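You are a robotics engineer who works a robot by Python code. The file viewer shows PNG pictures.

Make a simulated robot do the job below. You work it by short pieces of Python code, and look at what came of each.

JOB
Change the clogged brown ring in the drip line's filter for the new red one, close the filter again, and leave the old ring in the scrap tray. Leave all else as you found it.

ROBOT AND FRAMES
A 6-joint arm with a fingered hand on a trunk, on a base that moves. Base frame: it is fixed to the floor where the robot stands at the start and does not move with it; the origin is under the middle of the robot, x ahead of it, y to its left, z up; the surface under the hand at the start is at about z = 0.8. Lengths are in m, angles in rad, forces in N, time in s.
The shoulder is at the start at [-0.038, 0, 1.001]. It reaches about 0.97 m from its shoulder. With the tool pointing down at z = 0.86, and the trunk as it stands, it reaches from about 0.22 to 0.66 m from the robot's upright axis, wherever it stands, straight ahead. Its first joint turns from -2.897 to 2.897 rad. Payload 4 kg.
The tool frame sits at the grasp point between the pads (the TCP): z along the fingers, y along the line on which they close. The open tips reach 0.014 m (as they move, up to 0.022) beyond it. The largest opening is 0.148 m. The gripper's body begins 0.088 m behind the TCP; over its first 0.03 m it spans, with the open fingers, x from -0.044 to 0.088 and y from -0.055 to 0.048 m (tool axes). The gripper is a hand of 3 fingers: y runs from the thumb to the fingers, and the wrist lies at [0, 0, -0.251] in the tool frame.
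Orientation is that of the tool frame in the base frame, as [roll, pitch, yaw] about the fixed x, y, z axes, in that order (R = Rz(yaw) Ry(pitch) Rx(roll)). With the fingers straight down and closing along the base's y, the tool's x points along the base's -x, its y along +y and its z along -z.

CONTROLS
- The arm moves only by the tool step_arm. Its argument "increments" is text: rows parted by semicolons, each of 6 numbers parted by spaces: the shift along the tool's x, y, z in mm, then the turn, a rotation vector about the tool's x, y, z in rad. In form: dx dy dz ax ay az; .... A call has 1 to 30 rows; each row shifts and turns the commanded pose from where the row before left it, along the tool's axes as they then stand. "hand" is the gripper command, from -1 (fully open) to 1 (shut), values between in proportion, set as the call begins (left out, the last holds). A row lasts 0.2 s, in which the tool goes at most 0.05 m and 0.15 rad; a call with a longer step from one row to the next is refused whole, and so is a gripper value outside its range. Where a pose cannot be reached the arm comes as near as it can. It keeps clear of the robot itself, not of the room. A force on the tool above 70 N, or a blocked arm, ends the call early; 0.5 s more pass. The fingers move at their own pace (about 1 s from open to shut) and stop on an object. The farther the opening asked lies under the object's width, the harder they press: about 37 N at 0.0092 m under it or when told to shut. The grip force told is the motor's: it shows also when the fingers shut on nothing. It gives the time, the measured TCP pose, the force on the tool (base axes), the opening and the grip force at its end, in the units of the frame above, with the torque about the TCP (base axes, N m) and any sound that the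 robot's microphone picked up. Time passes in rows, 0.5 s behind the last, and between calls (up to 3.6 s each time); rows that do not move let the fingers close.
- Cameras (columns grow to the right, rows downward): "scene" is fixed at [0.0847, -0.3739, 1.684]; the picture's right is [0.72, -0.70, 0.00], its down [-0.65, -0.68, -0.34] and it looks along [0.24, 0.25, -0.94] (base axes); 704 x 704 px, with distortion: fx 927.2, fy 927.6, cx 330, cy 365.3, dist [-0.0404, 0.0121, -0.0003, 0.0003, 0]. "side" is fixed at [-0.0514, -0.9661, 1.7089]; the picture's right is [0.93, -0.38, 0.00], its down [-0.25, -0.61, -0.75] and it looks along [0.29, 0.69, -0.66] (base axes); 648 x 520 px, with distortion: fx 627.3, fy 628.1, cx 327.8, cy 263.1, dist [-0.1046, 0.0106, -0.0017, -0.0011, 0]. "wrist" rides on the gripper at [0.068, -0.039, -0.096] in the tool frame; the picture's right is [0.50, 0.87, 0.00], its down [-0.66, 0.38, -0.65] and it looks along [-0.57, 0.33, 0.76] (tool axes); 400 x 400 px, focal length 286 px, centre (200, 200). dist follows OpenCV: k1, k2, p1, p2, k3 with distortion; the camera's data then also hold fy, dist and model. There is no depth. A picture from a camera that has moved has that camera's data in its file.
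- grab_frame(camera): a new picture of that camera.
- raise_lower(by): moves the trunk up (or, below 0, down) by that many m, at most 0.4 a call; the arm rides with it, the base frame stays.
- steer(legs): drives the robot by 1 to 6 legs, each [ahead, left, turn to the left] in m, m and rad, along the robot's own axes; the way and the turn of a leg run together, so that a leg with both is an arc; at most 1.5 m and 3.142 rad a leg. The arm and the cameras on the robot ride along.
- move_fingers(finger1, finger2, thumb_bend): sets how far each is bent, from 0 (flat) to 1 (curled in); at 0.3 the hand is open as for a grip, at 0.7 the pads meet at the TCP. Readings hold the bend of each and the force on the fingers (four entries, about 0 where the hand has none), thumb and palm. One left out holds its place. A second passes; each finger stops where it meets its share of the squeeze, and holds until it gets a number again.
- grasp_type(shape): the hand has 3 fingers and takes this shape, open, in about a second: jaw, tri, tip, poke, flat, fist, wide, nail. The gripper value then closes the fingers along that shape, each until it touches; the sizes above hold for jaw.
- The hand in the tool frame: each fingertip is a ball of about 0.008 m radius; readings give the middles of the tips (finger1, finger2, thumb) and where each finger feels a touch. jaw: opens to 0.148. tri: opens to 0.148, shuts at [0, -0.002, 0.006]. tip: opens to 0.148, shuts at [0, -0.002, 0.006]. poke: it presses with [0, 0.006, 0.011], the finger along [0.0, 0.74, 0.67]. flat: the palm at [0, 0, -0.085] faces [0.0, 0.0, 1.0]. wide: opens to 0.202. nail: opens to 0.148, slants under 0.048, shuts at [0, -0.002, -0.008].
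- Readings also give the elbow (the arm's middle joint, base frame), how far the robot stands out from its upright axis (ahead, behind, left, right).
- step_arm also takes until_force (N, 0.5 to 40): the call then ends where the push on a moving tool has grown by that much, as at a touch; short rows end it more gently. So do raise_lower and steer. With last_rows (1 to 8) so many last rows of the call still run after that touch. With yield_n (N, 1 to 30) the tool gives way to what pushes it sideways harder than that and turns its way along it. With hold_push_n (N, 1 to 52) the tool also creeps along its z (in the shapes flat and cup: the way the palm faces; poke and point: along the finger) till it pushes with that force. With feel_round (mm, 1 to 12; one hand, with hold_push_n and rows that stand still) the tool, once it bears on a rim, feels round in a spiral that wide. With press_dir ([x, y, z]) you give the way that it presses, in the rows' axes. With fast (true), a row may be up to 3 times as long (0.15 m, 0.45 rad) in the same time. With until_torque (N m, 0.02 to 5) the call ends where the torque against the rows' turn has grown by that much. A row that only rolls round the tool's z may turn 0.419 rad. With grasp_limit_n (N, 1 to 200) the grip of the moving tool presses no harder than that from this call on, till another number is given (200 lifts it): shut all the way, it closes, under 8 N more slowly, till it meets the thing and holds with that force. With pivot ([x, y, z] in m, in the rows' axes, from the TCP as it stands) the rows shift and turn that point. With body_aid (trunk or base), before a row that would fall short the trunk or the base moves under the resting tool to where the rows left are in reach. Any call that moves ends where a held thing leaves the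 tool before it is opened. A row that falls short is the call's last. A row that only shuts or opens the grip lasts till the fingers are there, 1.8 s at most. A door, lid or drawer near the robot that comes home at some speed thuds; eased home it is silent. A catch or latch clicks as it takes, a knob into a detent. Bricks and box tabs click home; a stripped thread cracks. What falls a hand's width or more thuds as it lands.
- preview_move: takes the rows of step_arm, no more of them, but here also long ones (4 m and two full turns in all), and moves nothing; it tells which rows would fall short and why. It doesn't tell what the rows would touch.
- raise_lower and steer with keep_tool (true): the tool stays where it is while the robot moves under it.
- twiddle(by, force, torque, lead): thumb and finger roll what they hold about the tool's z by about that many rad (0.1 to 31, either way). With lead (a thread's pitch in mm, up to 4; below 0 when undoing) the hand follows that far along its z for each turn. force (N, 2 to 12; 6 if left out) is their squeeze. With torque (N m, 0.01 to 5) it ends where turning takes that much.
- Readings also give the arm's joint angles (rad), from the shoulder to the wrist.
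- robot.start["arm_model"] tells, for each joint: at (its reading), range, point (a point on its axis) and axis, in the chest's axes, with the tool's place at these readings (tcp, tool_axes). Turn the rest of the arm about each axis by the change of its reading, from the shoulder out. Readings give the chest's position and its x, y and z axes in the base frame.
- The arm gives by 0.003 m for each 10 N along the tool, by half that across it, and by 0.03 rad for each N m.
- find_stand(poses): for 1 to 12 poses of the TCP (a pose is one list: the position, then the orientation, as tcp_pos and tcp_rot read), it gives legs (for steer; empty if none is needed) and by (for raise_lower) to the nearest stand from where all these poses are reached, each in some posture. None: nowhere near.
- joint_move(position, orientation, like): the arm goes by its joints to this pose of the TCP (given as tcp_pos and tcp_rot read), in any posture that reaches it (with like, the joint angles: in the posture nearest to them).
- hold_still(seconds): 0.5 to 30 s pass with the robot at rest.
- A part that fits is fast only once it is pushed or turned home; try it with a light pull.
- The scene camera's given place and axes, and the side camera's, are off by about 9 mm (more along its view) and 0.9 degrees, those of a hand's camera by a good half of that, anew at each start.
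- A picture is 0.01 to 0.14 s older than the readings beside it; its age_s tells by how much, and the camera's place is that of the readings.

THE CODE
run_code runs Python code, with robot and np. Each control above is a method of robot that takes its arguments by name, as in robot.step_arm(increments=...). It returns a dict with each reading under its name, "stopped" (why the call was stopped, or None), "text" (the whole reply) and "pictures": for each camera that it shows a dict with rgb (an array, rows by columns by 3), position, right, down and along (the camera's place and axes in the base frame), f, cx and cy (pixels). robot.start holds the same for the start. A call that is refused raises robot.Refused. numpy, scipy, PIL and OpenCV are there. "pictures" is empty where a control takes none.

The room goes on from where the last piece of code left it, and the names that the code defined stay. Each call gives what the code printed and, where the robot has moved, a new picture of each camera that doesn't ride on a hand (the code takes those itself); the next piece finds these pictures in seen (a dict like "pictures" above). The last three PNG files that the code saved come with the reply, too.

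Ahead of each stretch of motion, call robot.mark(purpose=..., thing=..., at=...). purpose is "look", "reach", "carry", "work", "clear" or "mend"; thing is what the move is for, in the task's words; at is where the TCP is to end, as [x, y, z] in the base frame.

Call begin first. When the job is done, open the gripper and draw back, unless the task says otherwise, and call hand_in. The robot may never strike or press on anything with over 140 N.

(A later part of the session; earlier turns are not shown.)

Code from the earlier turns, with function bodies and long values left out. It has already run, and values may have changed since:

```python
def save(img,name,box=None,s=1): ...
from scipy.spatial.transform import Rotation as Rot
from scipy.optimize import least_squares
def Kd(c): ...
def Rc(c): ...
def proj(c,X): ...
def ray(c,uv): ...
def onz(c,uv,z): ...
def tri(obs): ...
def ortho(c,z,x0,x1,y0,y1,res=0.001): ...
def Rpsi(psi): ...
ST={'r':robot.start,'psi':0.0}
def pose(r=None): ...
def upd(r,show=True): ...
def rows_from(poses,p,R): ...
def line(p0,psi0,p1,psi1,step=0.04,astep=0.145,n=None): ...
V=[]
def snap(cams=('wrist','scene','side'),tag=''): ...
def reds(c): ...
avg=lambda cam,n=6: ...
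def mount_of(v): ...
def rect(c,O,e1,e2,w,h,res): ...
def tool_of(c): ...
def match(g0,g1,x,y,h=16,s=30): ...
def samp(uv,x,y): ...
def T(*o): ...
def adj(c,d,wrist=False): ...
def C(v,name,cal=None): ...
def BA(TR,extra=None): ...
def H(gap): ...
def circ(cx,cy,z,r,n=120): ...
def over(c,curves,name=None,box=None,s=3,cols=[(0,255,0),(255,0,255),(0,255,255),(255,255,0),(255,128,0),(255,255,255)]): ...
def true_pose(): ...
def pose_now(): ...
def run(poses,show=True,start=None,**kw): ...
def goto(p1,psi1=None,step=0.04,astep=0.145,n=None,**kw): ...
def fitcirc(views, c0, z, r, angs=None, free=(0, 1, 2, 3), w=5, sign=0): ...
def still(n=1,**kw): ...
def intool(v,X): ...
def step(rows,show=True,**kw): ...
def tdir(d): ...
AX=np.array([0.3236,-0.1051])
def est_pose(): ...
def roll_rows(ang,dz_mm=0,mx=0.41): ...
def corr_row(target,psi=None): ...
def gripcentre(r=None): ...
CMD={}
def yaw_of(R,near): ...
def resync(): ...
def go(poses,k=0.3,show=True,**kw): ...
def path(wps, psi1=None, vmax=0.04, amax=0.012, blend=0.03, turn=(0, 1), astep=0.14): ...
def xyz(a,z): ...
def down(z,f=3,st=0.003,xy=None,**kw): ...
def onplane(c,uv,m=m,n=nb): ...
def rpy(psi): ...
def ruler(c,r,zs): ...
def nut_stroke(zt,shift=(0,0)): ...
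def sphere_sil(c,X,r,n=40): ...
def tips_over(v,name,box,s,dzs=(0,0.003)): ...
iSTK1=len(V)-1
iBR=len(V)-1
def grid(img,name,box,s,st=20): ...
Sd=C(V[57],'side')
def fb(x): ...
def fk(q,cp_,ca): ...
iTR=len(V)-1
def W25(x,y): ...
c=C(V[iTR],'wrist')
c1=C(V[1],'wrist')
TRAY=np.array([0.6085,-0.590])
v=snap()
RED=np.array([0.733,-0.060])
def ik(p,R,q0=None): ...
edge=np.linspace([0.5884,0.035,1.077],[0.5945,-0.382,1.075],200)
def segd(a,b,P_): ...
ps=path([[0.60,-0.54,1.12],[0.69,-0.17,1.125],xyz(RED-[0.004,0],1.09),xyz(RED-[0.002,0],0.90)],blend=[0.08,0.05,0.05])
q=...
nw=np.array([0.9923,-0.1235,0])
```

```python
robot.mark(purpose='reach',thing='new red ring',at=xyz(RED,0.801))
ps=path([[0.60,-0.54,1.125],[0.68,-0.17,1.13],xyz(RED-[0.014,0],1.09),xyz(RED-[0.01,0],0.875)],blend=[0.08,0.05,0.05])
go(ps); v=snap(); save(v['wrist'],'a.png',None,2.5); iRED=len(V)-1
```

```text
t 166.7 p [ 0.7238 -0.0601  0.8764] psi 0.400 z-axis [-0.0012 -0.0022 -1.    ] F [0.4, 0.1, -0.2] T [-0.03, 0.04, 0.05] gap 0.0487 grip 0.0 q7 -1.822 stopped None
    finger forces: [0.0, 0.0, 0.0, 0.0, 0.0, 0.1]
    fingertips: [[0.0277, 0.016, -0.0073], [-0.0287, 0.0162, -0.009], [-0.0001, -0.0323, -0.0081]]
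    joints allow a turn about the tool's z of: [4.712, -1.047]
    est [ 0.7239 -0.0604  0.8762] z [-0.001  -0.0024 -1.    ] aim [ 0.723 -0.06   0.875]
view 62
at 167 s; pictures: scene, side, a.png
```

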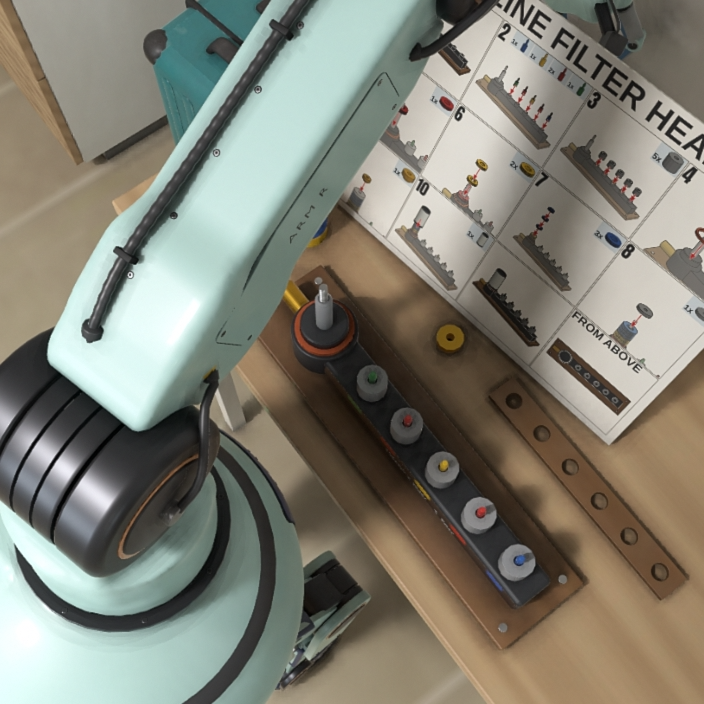

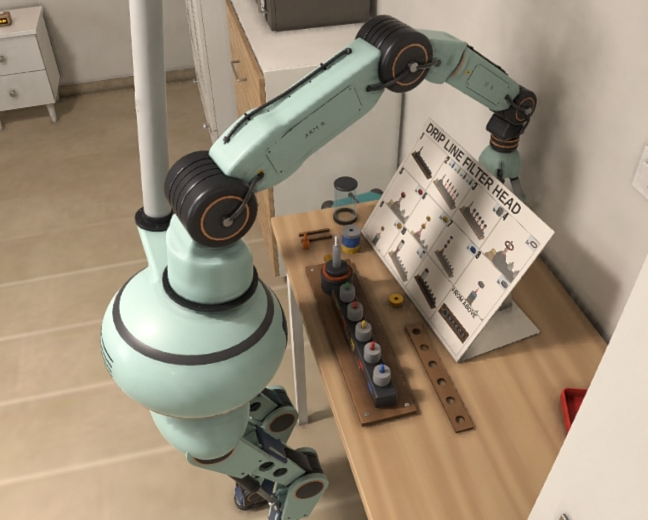

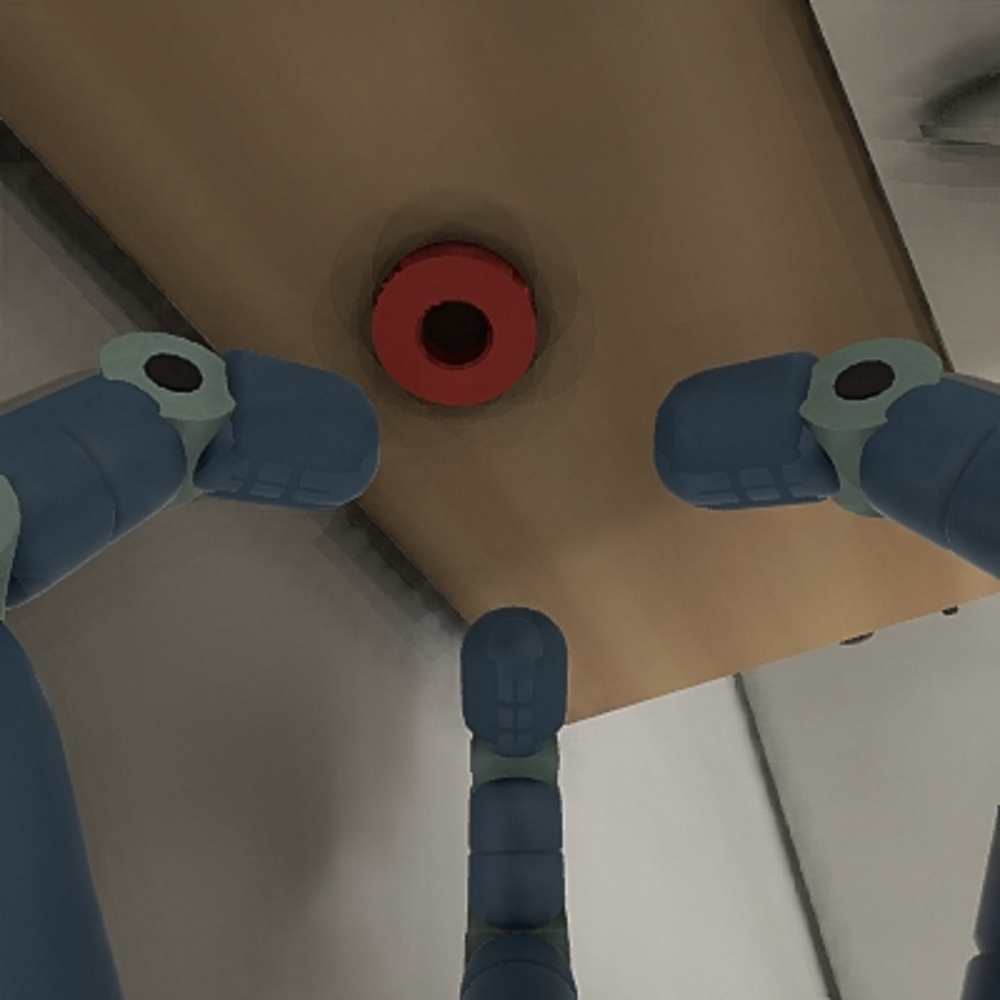

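```python
c=C(V[iRED],'wrist'); g=onz(c,W25(455,333),0.809); print(g)
x,e,n=fitcirc([c],g[:2],0.809,0.02,free=(0,1,3),angs=np.linspace(-1.7,1.7,40),w=4); print(x,e,n)
print('edge',onz(c,W25(0,120),0.8),onz(c,W25(205,338),0.8),onz(c,W25(465,620),0.8),'foot',onz(c,W25(808,0),0.802),onz(c,W25(948,370),0.802),'post',onz(c,W25(920,130),0.802))
RED=x[:2]+ (est_pose()[0]-tool_of(V[iRED]['wrist'])[0])[:2]; print(RED)
over(c,[circ(x[0],x[1],0.809,x[3],60),circ(x[0],x[1],0.80,x[3],60)],'a.png',box=(130,80,240,180),s=8)
```

```text
[ 0.7375 -0.0649  0.809 ]
[ 0.7382 -0.0644  0.809   0.0201] 0.1 39
edge [ 0.7866 -0.1581  0.8   ] [ 0.7935 -0.0994  0.8   ] [0.8101 0.0292 0.8   ] foot [ 0.6416 -0.076   0.802 ] [0.642  0.0249 0.802 ] post [ 0.631  -0.0396  0.802 ]
[ 0.7381 -0.0641]
at 167 s; pictures: a.png
```

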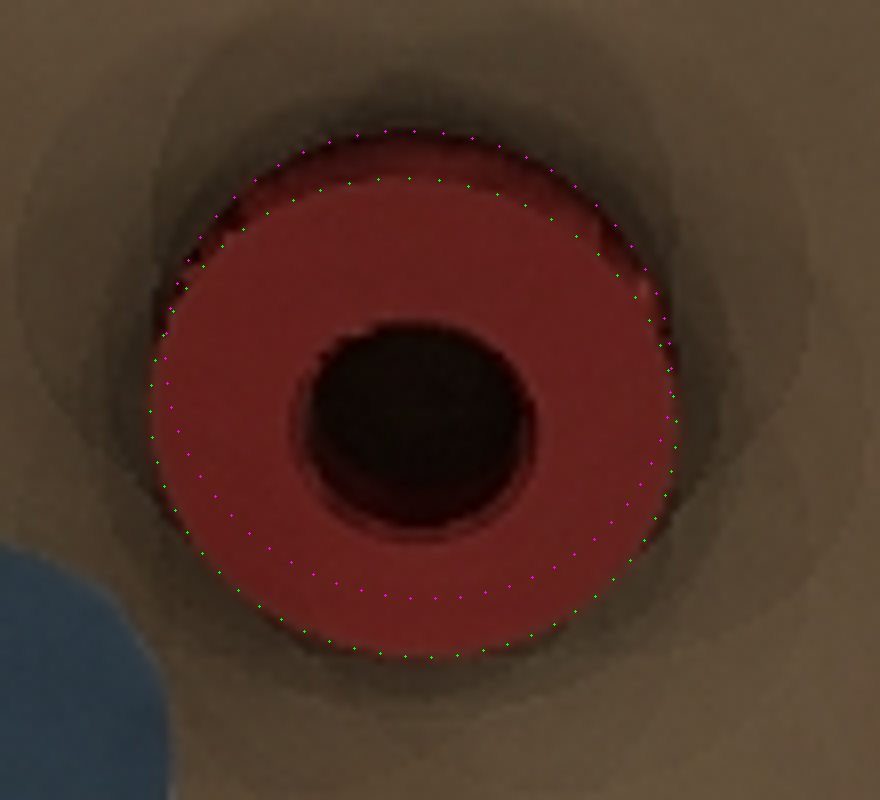

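```python
ps=path([xyz(RED,0.845),xyz(RED,0.812)],vmax=0.012,amax=0.006,blend=0.015)
r=go(ps,until_force=5)
v=snap(('wrist',)); save(v['wrist'],'a.png',(80,80,330,300),3.5)
if not r['stopped']:
    c=C(v,'wrist'); x,e,n=fitcirc([c],RED,0.809,0.0201,free=(0,1),angs=np.linspace(-1.6,1.6,40),w=4); print(x,e,n,intool(v,x[:3]))
```

```text
t 169.8 p [ 0.7388 -0.0652  0.8113] psi 0.400 z-axis [-0.0012 -0.0022 -1.    ] F [0.1, 0.1, -0.2] T [-0.03, 0.01, 0.02] gap 0.0487 grip 0.0 q7 -1.833 stopped None
    finger forces: [0.1, 0.0, 0.0, 0.0, 0.0, 0.0]
    fingertips: [[0.0277, 0.016, -0.0073], [-0.0287, 0.0162, -0.009], [-0.0001, -0.0323, -0.0081]]
    joints allow a turn about the tool's z of: [4.712, -1.047]
    est [ 0.7384 -0.0644  0.8117] z [-0.0021 -0.0025 -1.    ] aim [ 0.7381 -0.0641  0.812 ]
view 63
[ 0.738  -0.063   0.809   0.0201] 0.2 40 [-0.0003  0.0006  0.0031]
at 170 s; pictures: scene, side, a.png
```

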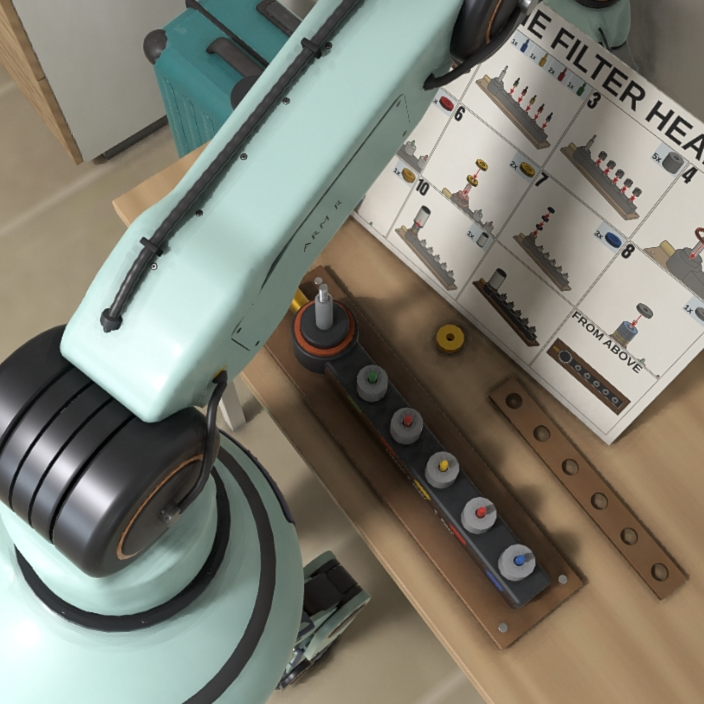

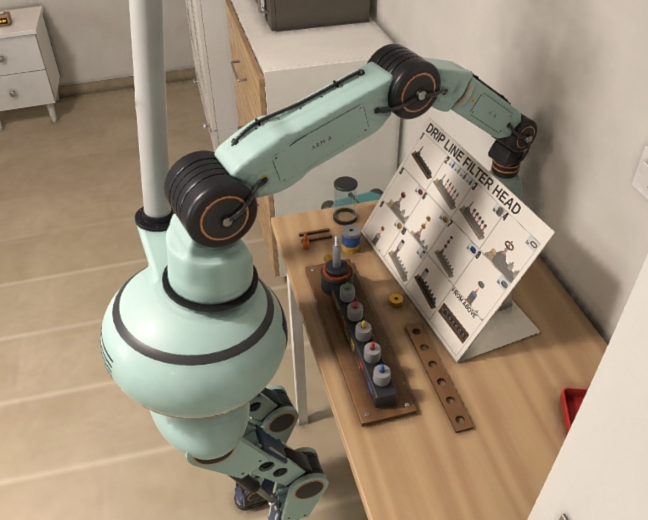

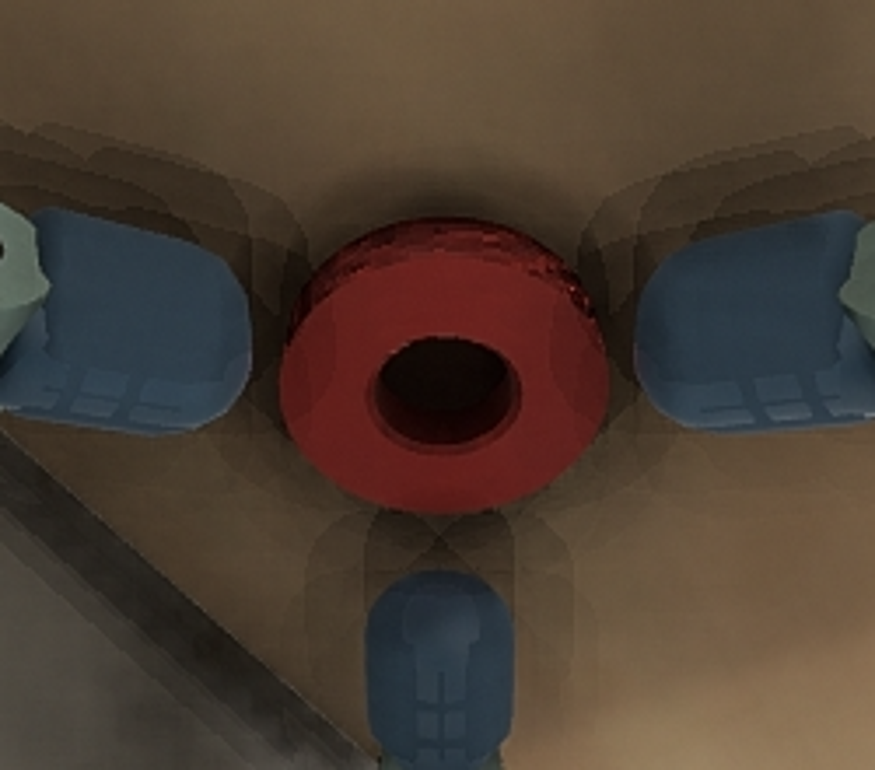

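```python
r=down(0.794,3,st=0.002,xy=RED+[0,0.0004])
robot.mark(purpose='carry',thing='new red ring',at=xyz(AX,0.868))
r=step([[0]*6]*2,hand=1,grasp_limit_n=6,hold_push_n=3); print(gripcentre())
v=snap(('wrist',)); save(v['wrist'],'a.png',(80,80,330,300),3.5)
resync(); p=CMD['p'].copy()
go([(p+[-0.001*k,0,0.006*k],CMD['R']) for k in range(1,5)])
v=snap(('wrist',)); save(v['wrist'],'b.png',(80,80,330,300),3.5)
```

```text
t 172.0 p [ 0.7378 -0.0641  0.8004] psi 0.400 z-axis [ 0.0006 -0.0015 -1.    ] F [0.4, 0.1, 1.3] T [0.02, -0.03, 0.0] gap 0.0486 grip 0.1 q7 -1.831 stopped stopped in row 8: the force on the tool changed by as much as was asked; the commanded pose now lies on the row's line, as far along as the tool got
    finger forces: [0.0, 0.5, 0.0, 0.1, 0.0, 0.0]
    fingertips: [[0.0277, 0.016, -0.0073], [-0.0287, 0.0162, -0.009], [-0.0001, -0.0323, -0.0081]]
    touch: [-, [-0.0241, 0.0137, 0.0008], -]
    joints allow a turn about the tool's z of: [4.712, -1.047]
    stopped in row 8: the force on the tool changed by as much as was asked; the commanded pose now lies on the row's line, as far along as the tool got
    est [ 0.7378 -0.0633  0.8001] z [-0.0011 -0.0023 -1.    ] aim [ 0.7381 -0.0637  0.794 ]
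t 174.1 p [ 0.7376 -0.0637  0.7995] psi 0.400 z-axis [ 0.0006 -0.0015 -1.    ] F [0.1, -0.1, 4.3] T [-0.03, 0.01, 0.0] gap 0.036 grip 6.1 q7 -1.831 stopped None
    mean force: [-0.17, 0.5, 2.96]
    finger forces: [6.4, 5.1, 0.0, 0.0, 5.1, 0.1]
    fingertips: [[0.0223, 0.012, -0.0088], [-0.0225, 0.0114, -0.0087], [0.0003, -0.0256, -0.0084]]
    touch: [[0.0167, 0.0095, -0.0071], [-0.0166, 0.01, -0.0061], [-0.0002, -0.0206, -0.0069]]
    joints allow a turn about the tool's z of: [4.712, -1.047]
    cam-pose [ 0.736  -0.0648  0.7997] z [-0.0026 -0.0022 -1.    ]
(array([ 0.0001, -0.0002]), np.float64(0.025365600000000002))
view 64
t 175.2 p [ 0.7336 -0.0641  0.8225] psi 0.400 z-axis [-0.0012 -0.0022 -1.    ] F [-0.5, 0.1, -0.8] T [0.04, 0.0, -0.03] gap 0.0356 grip 6.0 q7 -1.827 stopped None
    finger forces: [4.3, 4.1, 0.0, 0.0, 4.1, 0.0]
    fingertips: [[0.0223, 0.012, -0.0088], [-0.0225, 0.0114, -0.0087], [0.0003, -0.0256, -0.0084]]
    touch: [[0.0175, 0.0094, -0.0087], [-0.0172, 0.0084, -0.0098], [0.0, -0.0206, -0.0088]]
    joints allow a turn about the tool's z of: [4.712, -1.047]
    est [ 0.733  -0.0631  0.822 ] z [-0.0014 -0.0021 -1.    ] aim [ 0.7328 -0.0642  0.8236]
view 65
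at 175 s; pictures: scene, side, a.png, b.png
```

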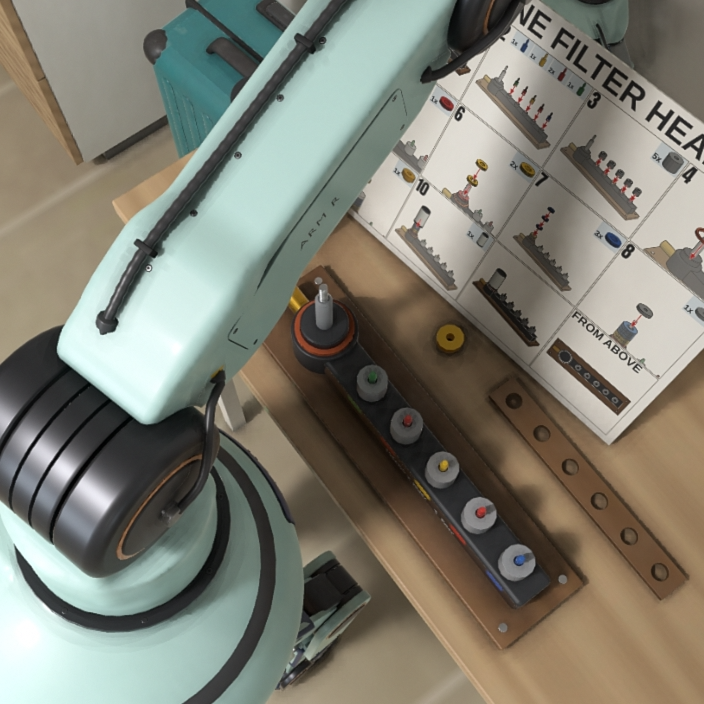

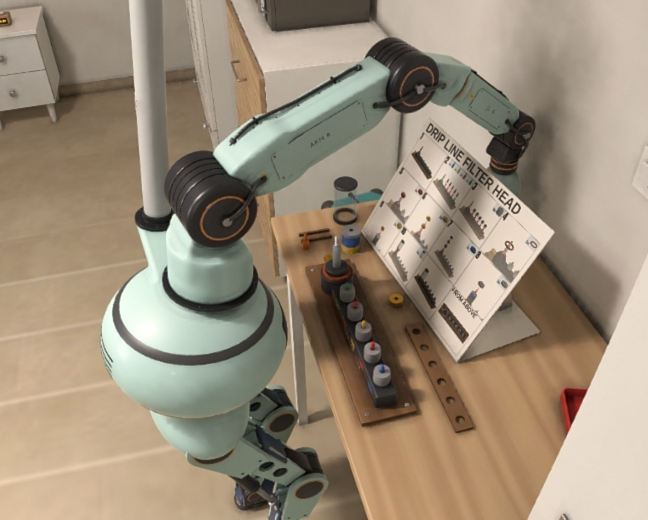

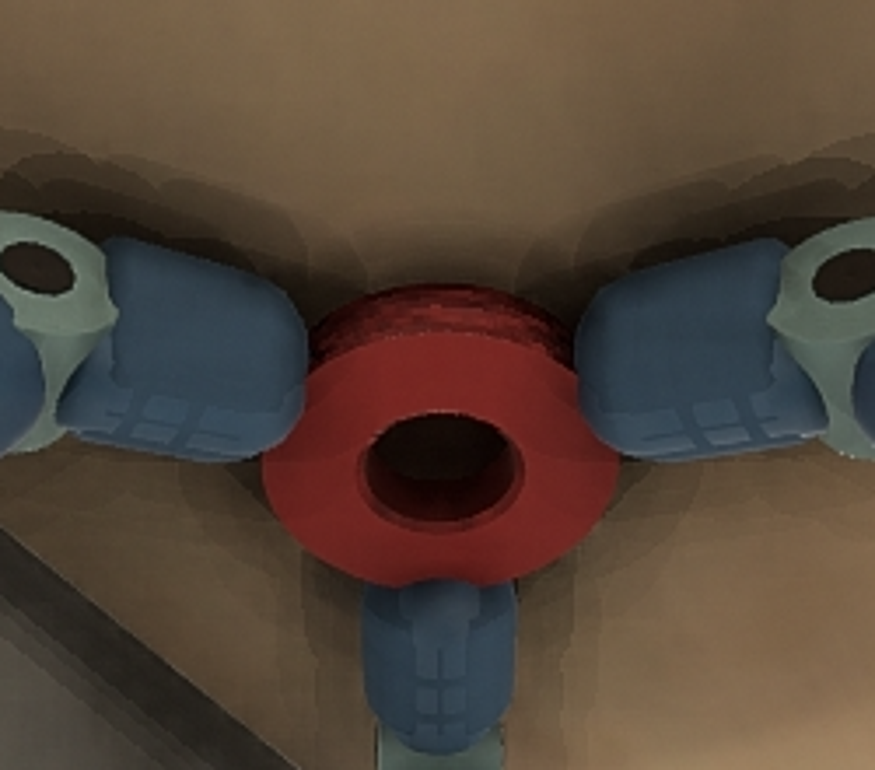

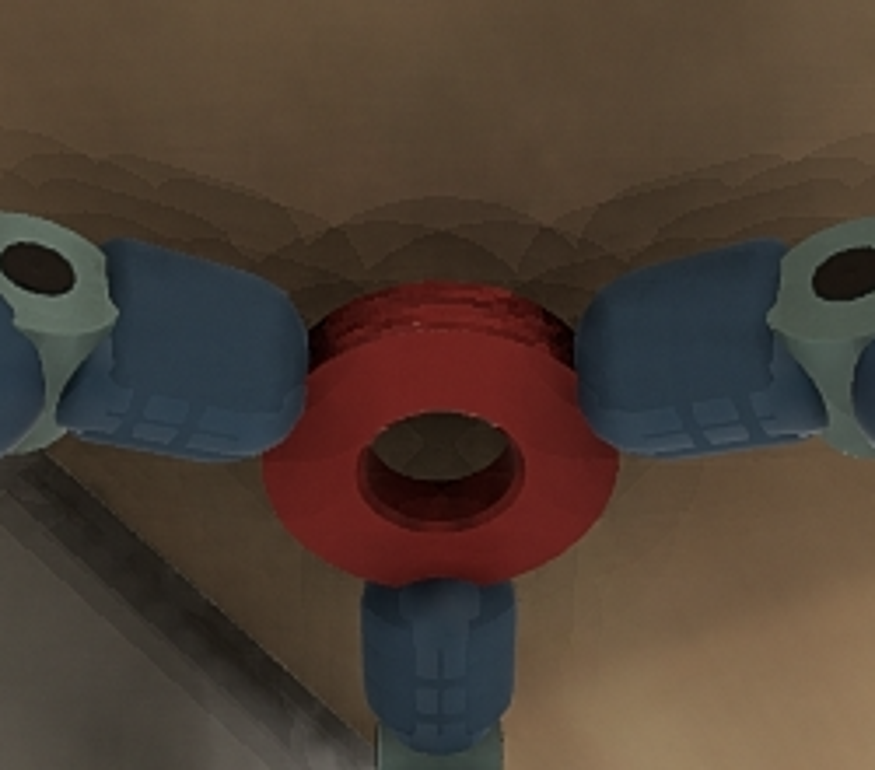

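```python
ps=path([xyz(RED-[0.018,0],0.90),xyz(RED-[0.022,0],1.135),[0.60,-0.085,1.135],[0.50,-0.10,1.12]],blend=[0.03,0.04,0.04],vmax=0.035,amax=0.009)
print(len(ps)); go(ps)
v=snap(('wrist',)); save(v['wrist'],'a.png',(80,80,330,300),3.5)
if ST['r']['grasp_force']>3 and ST['r']['finger_gap']>0.03:
    r=upd(robot.steer(legs=[[-0.10,0,0]])); print(r['robot x, y, heading'],r['chest position']); resync()
    v=snap(); save(v['wrist'],'b.png',None,2.5)
```

```text
18
t 179.1 p [ 0.5001 -0.1013  1.1182] psi 0.399 z-axis [-0.0022  0.0052 -1.    ] F [0.0, 0.7, -1.0] T [-0.02, 0.0, 0.03] gap 0.0357 grip 5.9 q7 -1.848 stopped None
    finger forces: [4.5, 3.9, 0.0, 0.1, 4.6, 0.0]
    fingertips: [[0.0223, 0.012, -0.0088], [-0.0225, 0.0114, -0.0087], [0.0004, -0.0259, -0.0077]]
    touch: [[0.0169, 0.0091, -0.0084], [-0.0172, 0.009, -0.0095], [0.0002, -0.0193, -0.0089]]
    joints allow a turn about the tool's z of: [4.712, -1.047]
    est [ 0.5002 -0.1009  1.1187] z [-0.0018  0.005  -1.    ] aim [ 0.5  -0.1   1.12]
view 66
t 180.6 p [ 0.403  -0.1022  1.1175] psi 0.399 z-axis [-0.0022  0.0052 -1.    ] F [0.8, 0.5, 0.1] T [0.02, 0.01, -0.01] gap 0.0357 grip 6.1 q7 -1.848 stopped None
    finger forces: [4.5, 3.9, 0.0, 0.0, 4.7, 0.1]
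    fingertips: [[0.0223, 0.012, -0.0088], [-0.0225, 0.0114, -0.0087], [0.0004, -0.0259, -0.0077]]
    touch: [[0.0169, 0.0093, -0.0091], [-0.0166, 0.0094, -0.0087], [-0.0004, -0.0201, -0.0081]]
[0.0116, -0.1469, 0.001] [-0.0407, -0.1479, 1.1324]
view 67
at 181 s; pictures: scene, side, a.png, b.png
```

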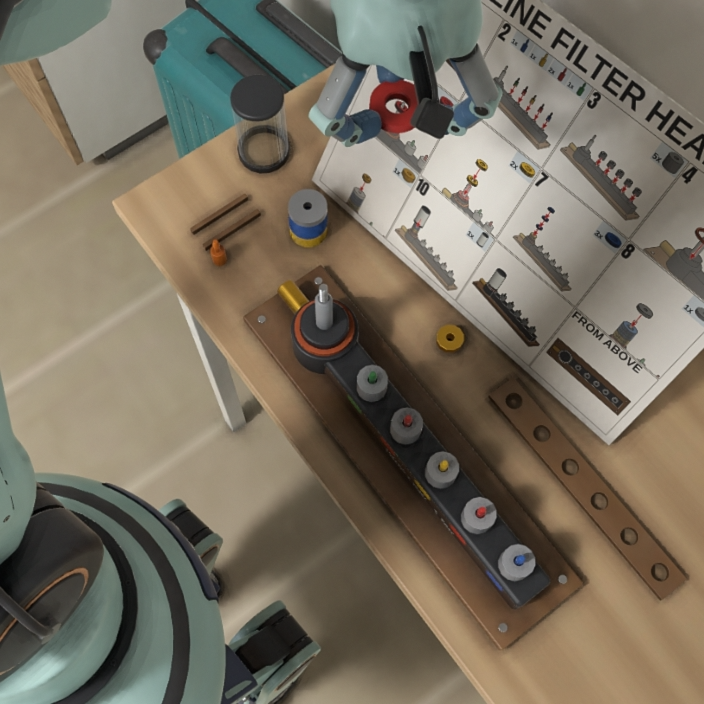

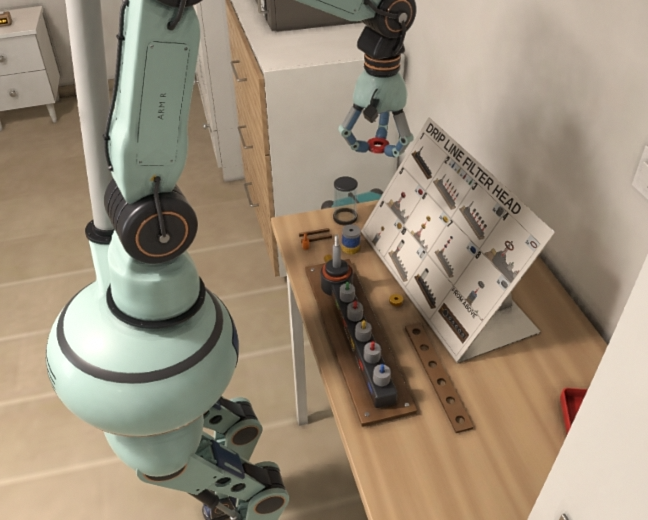

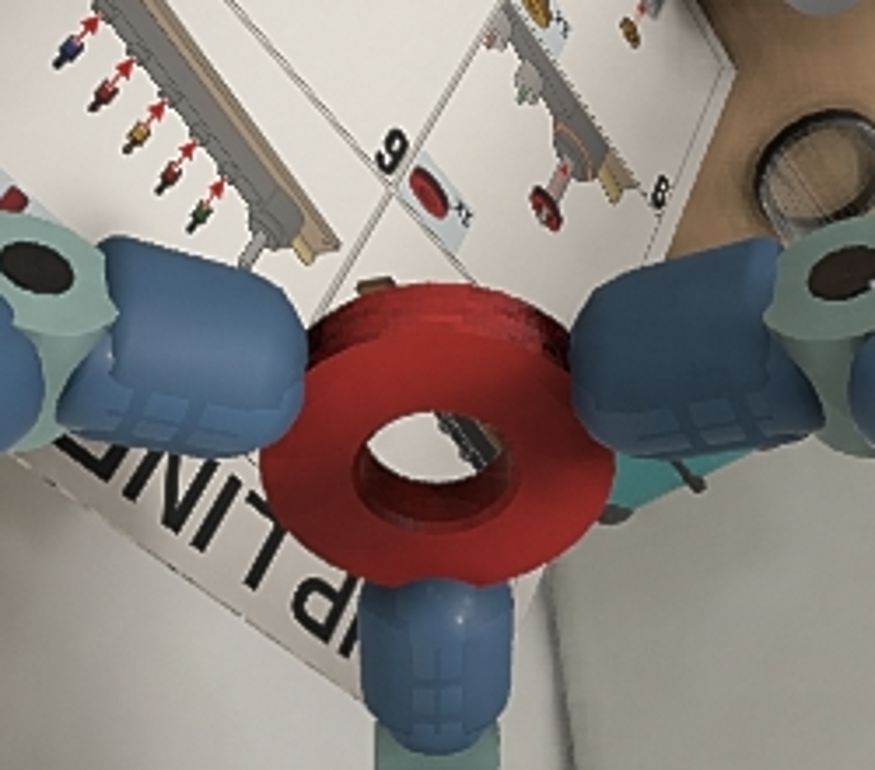

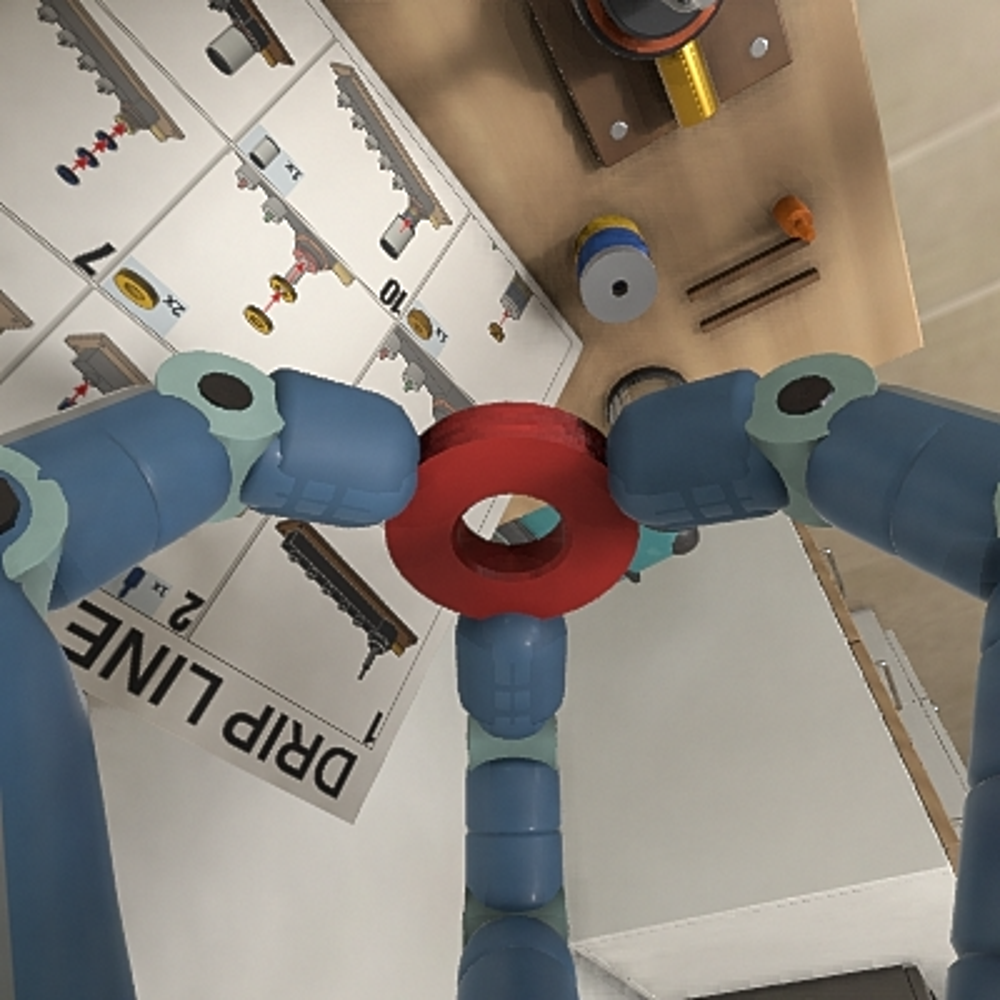

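```python
go(path([xyz(AX,1.03),xyz(AX,0.975)],psi1=0.522,blend=0.04))
v=snap(); i=len(V)-1
save(np.hstack([over(V[iBR]['wrist'],[],box=(130,20,290,270),s=4),over(v['wrist'],[],box=(130,20,290,270),s=4)]),'a.png')
def axis_fit(v,a0=None):
    # seal's outer edge and the boss give the filter's axis in the tool frame
    c=C(v,'wrist'); a0=AX if a0 is None else a0
    x,e,n=fitcirc([c],a0,0.8545,0.0283,free=(0,1,3),angs=np.pi+np.linspace(-1.9,1.9,50),w=4)
    return x,e,n
for k in (iSTK1,53,iBR,i):
    x,e,n=axis_fit(V[k]); print(k,x,e,n,intool(V[k],x[:3]))
```

```text
t 182.4 p [ 0.322  -0.1045  0.9738] psi 0.520 z-axis [-0.0003  0.0005 -1.    ] F [-0.3, 0.3, -0.9] T [-0.04, 0.0, 0.01] gap 0.0357 grip 6.5 q7 -1.93 stopped None
    finger forces: [4.0, 4.0, 0.0, 0.0, 4.2, 0.0]
    fingertips: [[0.0223, 0.012, -0.0088], [-0.0225, 0.0114, -0.0087], [0.0004, -0.0259, -0.0077]]
    touch: [[0.0156, 0.0094, -0.0096], [-0.0175, 0.0096, -0.0093], [-0.0001, -0.0201, -0.0077]]
    joints allow a turn about the tool's z of: [4.887, -1.047]
    est [ 0.3226 -0.1037  0.9742] z [ 0.0001  0.0003 -1.    ] aim [ 0.3236 -0.1051  0.975 ]
view 68
48 [ 0.3232 -0.1043  0.8545  0.0297] 0.19 49 [-0.0003  0.0004  0.1201]
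53 [ 0.3238 -0.1026  0.8545  0.0299] 0.21 44 [-0.0013  0.0008  0.0654]
57 [ 0.3237 -0.104   0.8545  0.0298] 0.2 48 [ 0.0013 -0.      0.121 ]
68 [ 0.324  -0.1022  0.8545  0.0296] 0.18 48 [-0.001   0.0001  0.1201]
at 182 s; pictures: scene, side, a.png
```

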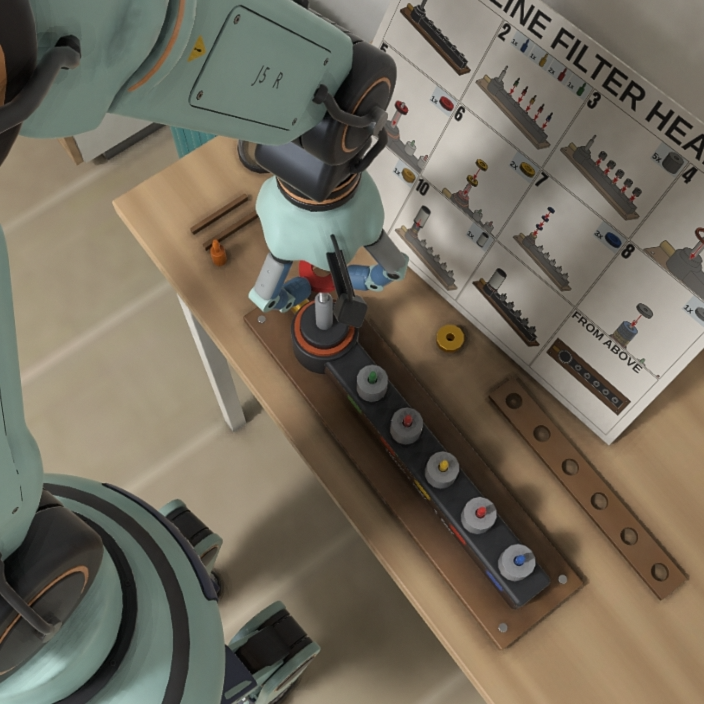

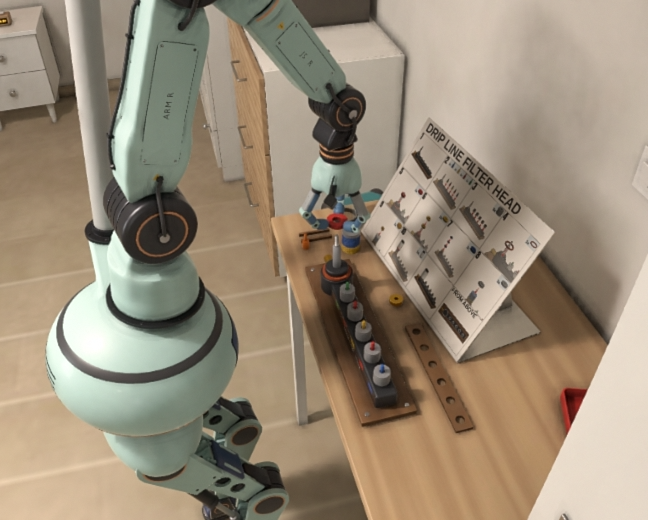

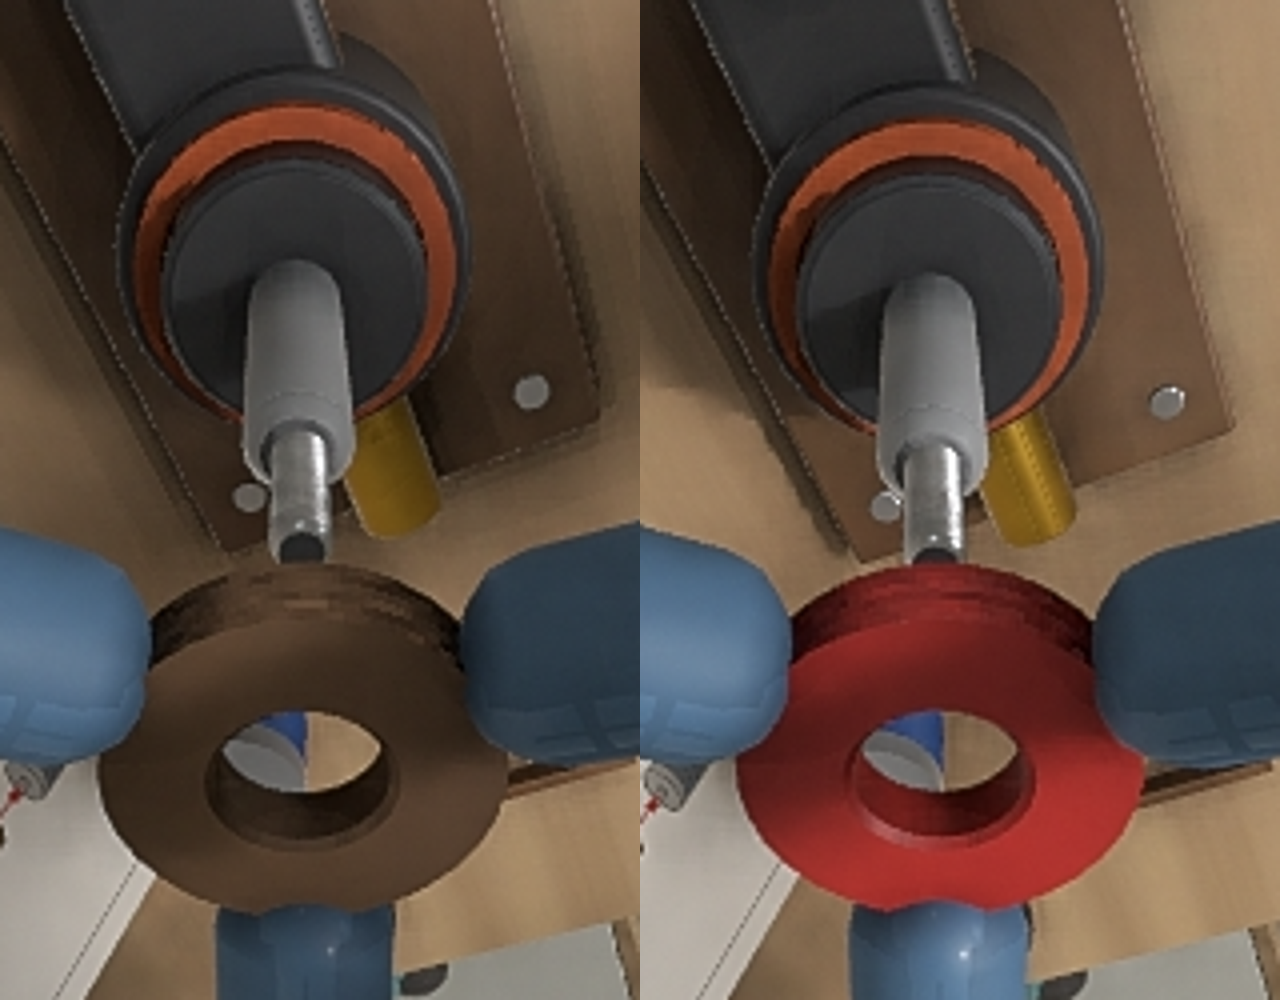

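```python
xy=CMD['p'][:2]+[0.0006,0.0004]
r=go(path([xyz(xy,0.928)],vmax=0.005,amax=0.005),until_force=2.5,k=0)
v=snap(('wrist',)); over(v['wrist'],[],'a.png',box=(130,60,290,280),s=4.5)
x,e,n=axis_fit(v); print(x,e,n,intool(v,x[:3]))
```

```text
t 184.8 p [ 0.3237 -0.1053  0.9275] psi 0.519 z-axis [ 0.0003 -0.0005 -1.    ] F [-1.3, 0.2, -0.2] T [0.04, 0.01, -0.03] gap 0.0357 grip 6.2 q7 -1.923 stopped None
    finger forces: [4.0, 4.0, 0.0, 0.0, 4.1, 0.0]
    fingertips: [[0.0223, 0.012, -0.0088], [-0.0225, 0.0114, -0.0087], [0.0004, -0.0259, -0.0077]]
    touch: [[0.016, 0.0088, -0.0091], [-0.0176, 0.0087, -0.0094], [0.0006, -0.0196, -0.0077]]
    joints allow a turn about the tool's z of: [4.887, -1.047]
    est [ 0.3239 -0.1047  0.9282] z [ 0.0002 -0.0001 -1.    ] aim [ 0.3239 -0.1043  0.928 ]
view 69
[ 0.3241 -0.1031  0.8545  0.0297] 0.18 46 [-0.0004  0.0009  0.0743]
at 185 s; pictures: scene, side, a.png
```

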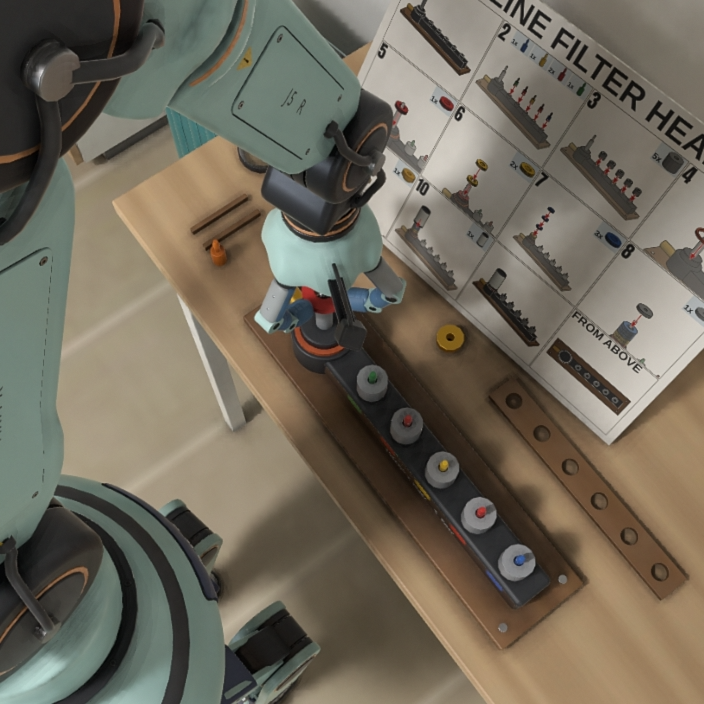

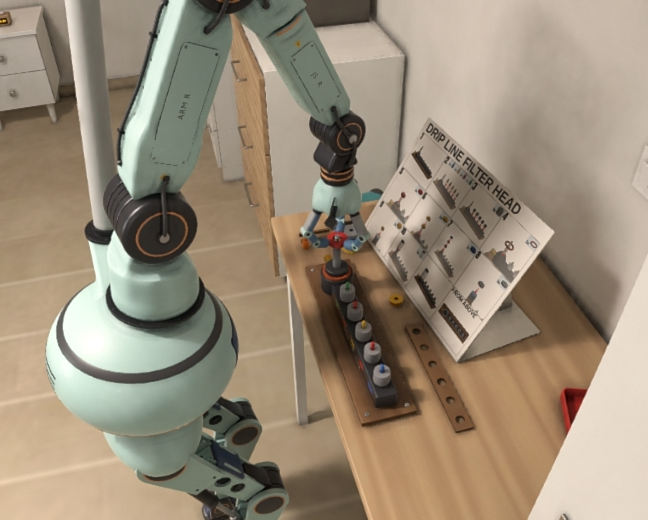

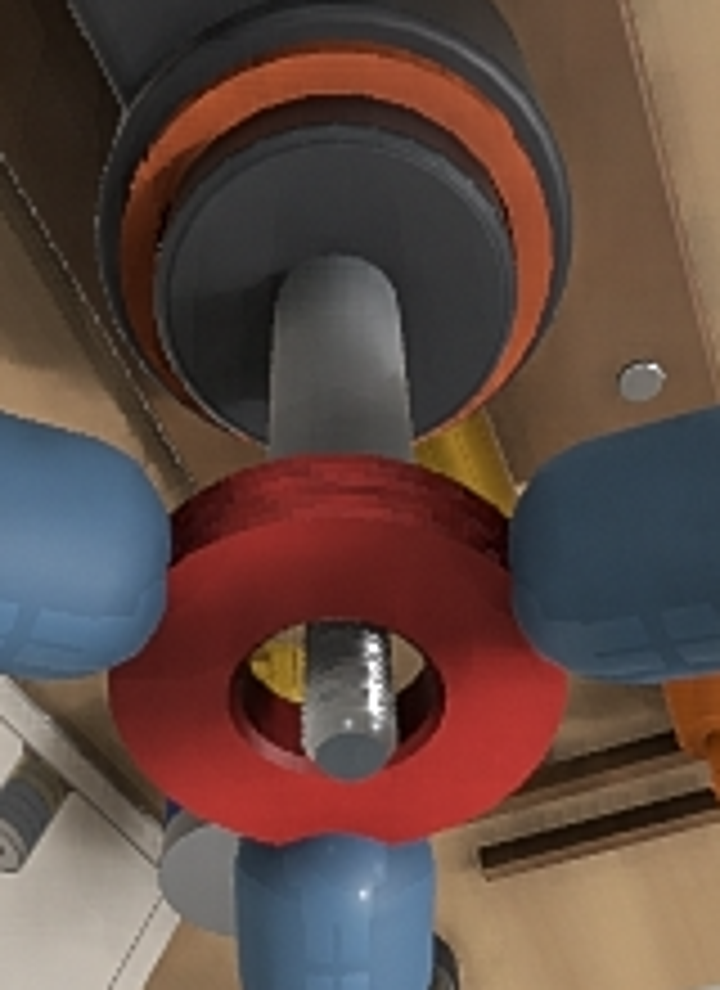

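```python
xy=CMD['p'][:2]+[-0.0006,0.0004]
ps=[(np.array(xyz(xy,z)),Rpsi(0.522)) for z in np.r_[np.arange(0.925,0.905,-0.003),np.arange(0.903,0.873,-0.005),np.arange(0.873,0.861,-0.002)]]
r=go(ps,until_force=3,k=0)
v=snap(); over(v['wrist'],[],'a.png',box=(110,90,310,290),s=4.5)
a=dict(v['side']); a['rgb']=avg('side',10); over(a,[],'b.png',box=(295,215,375,305),s=10)
```

```text
t 187.7 p [ 0.3236 -0.1034  0.8928] psi 0.519 z-axis [ 0.0008 -0.0014 -1.    ] F [-2.4, -0.7, 0.4] T [0.04, -0.02, 0.02] gap 0.0357 grip 5.5 q7 -1.909 stopped stopped in row 12: the force on the tool changed by as much as was asked; the commanded pose now lies on the row's line, as far along as the tool got
    finger forces: [4.7, 3.3, 0.1, 0.0, 4.2, 0.1]
    fingertips: [[0.0223, 0.012, -0.0088], [-0.0225, 0.0114, -0.0087], [0.0004, -0.0259, -0.0077]]
    touch: [[0.0168, 0.0088, -0.0089], [-0.0158, 0.0085, -0.0091], [-0.0003, -0.0208, -0.0085]]
    joints allow a turn about the tool's z of: [4.887, -1.047]
    stopped in row 12: the force on the tool changed by as much as was asked; the commanded pose now lies on the row's line, as far along as the tool got
    est [ 0.3236 -0.1031  0.8938] z [ 0.0011 -0.0006 -1.    ] aim [ 0.3233 -0.1039  0.861 ]
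view 70
at 188 s; pictures: scene, side, a.png, b.png
```

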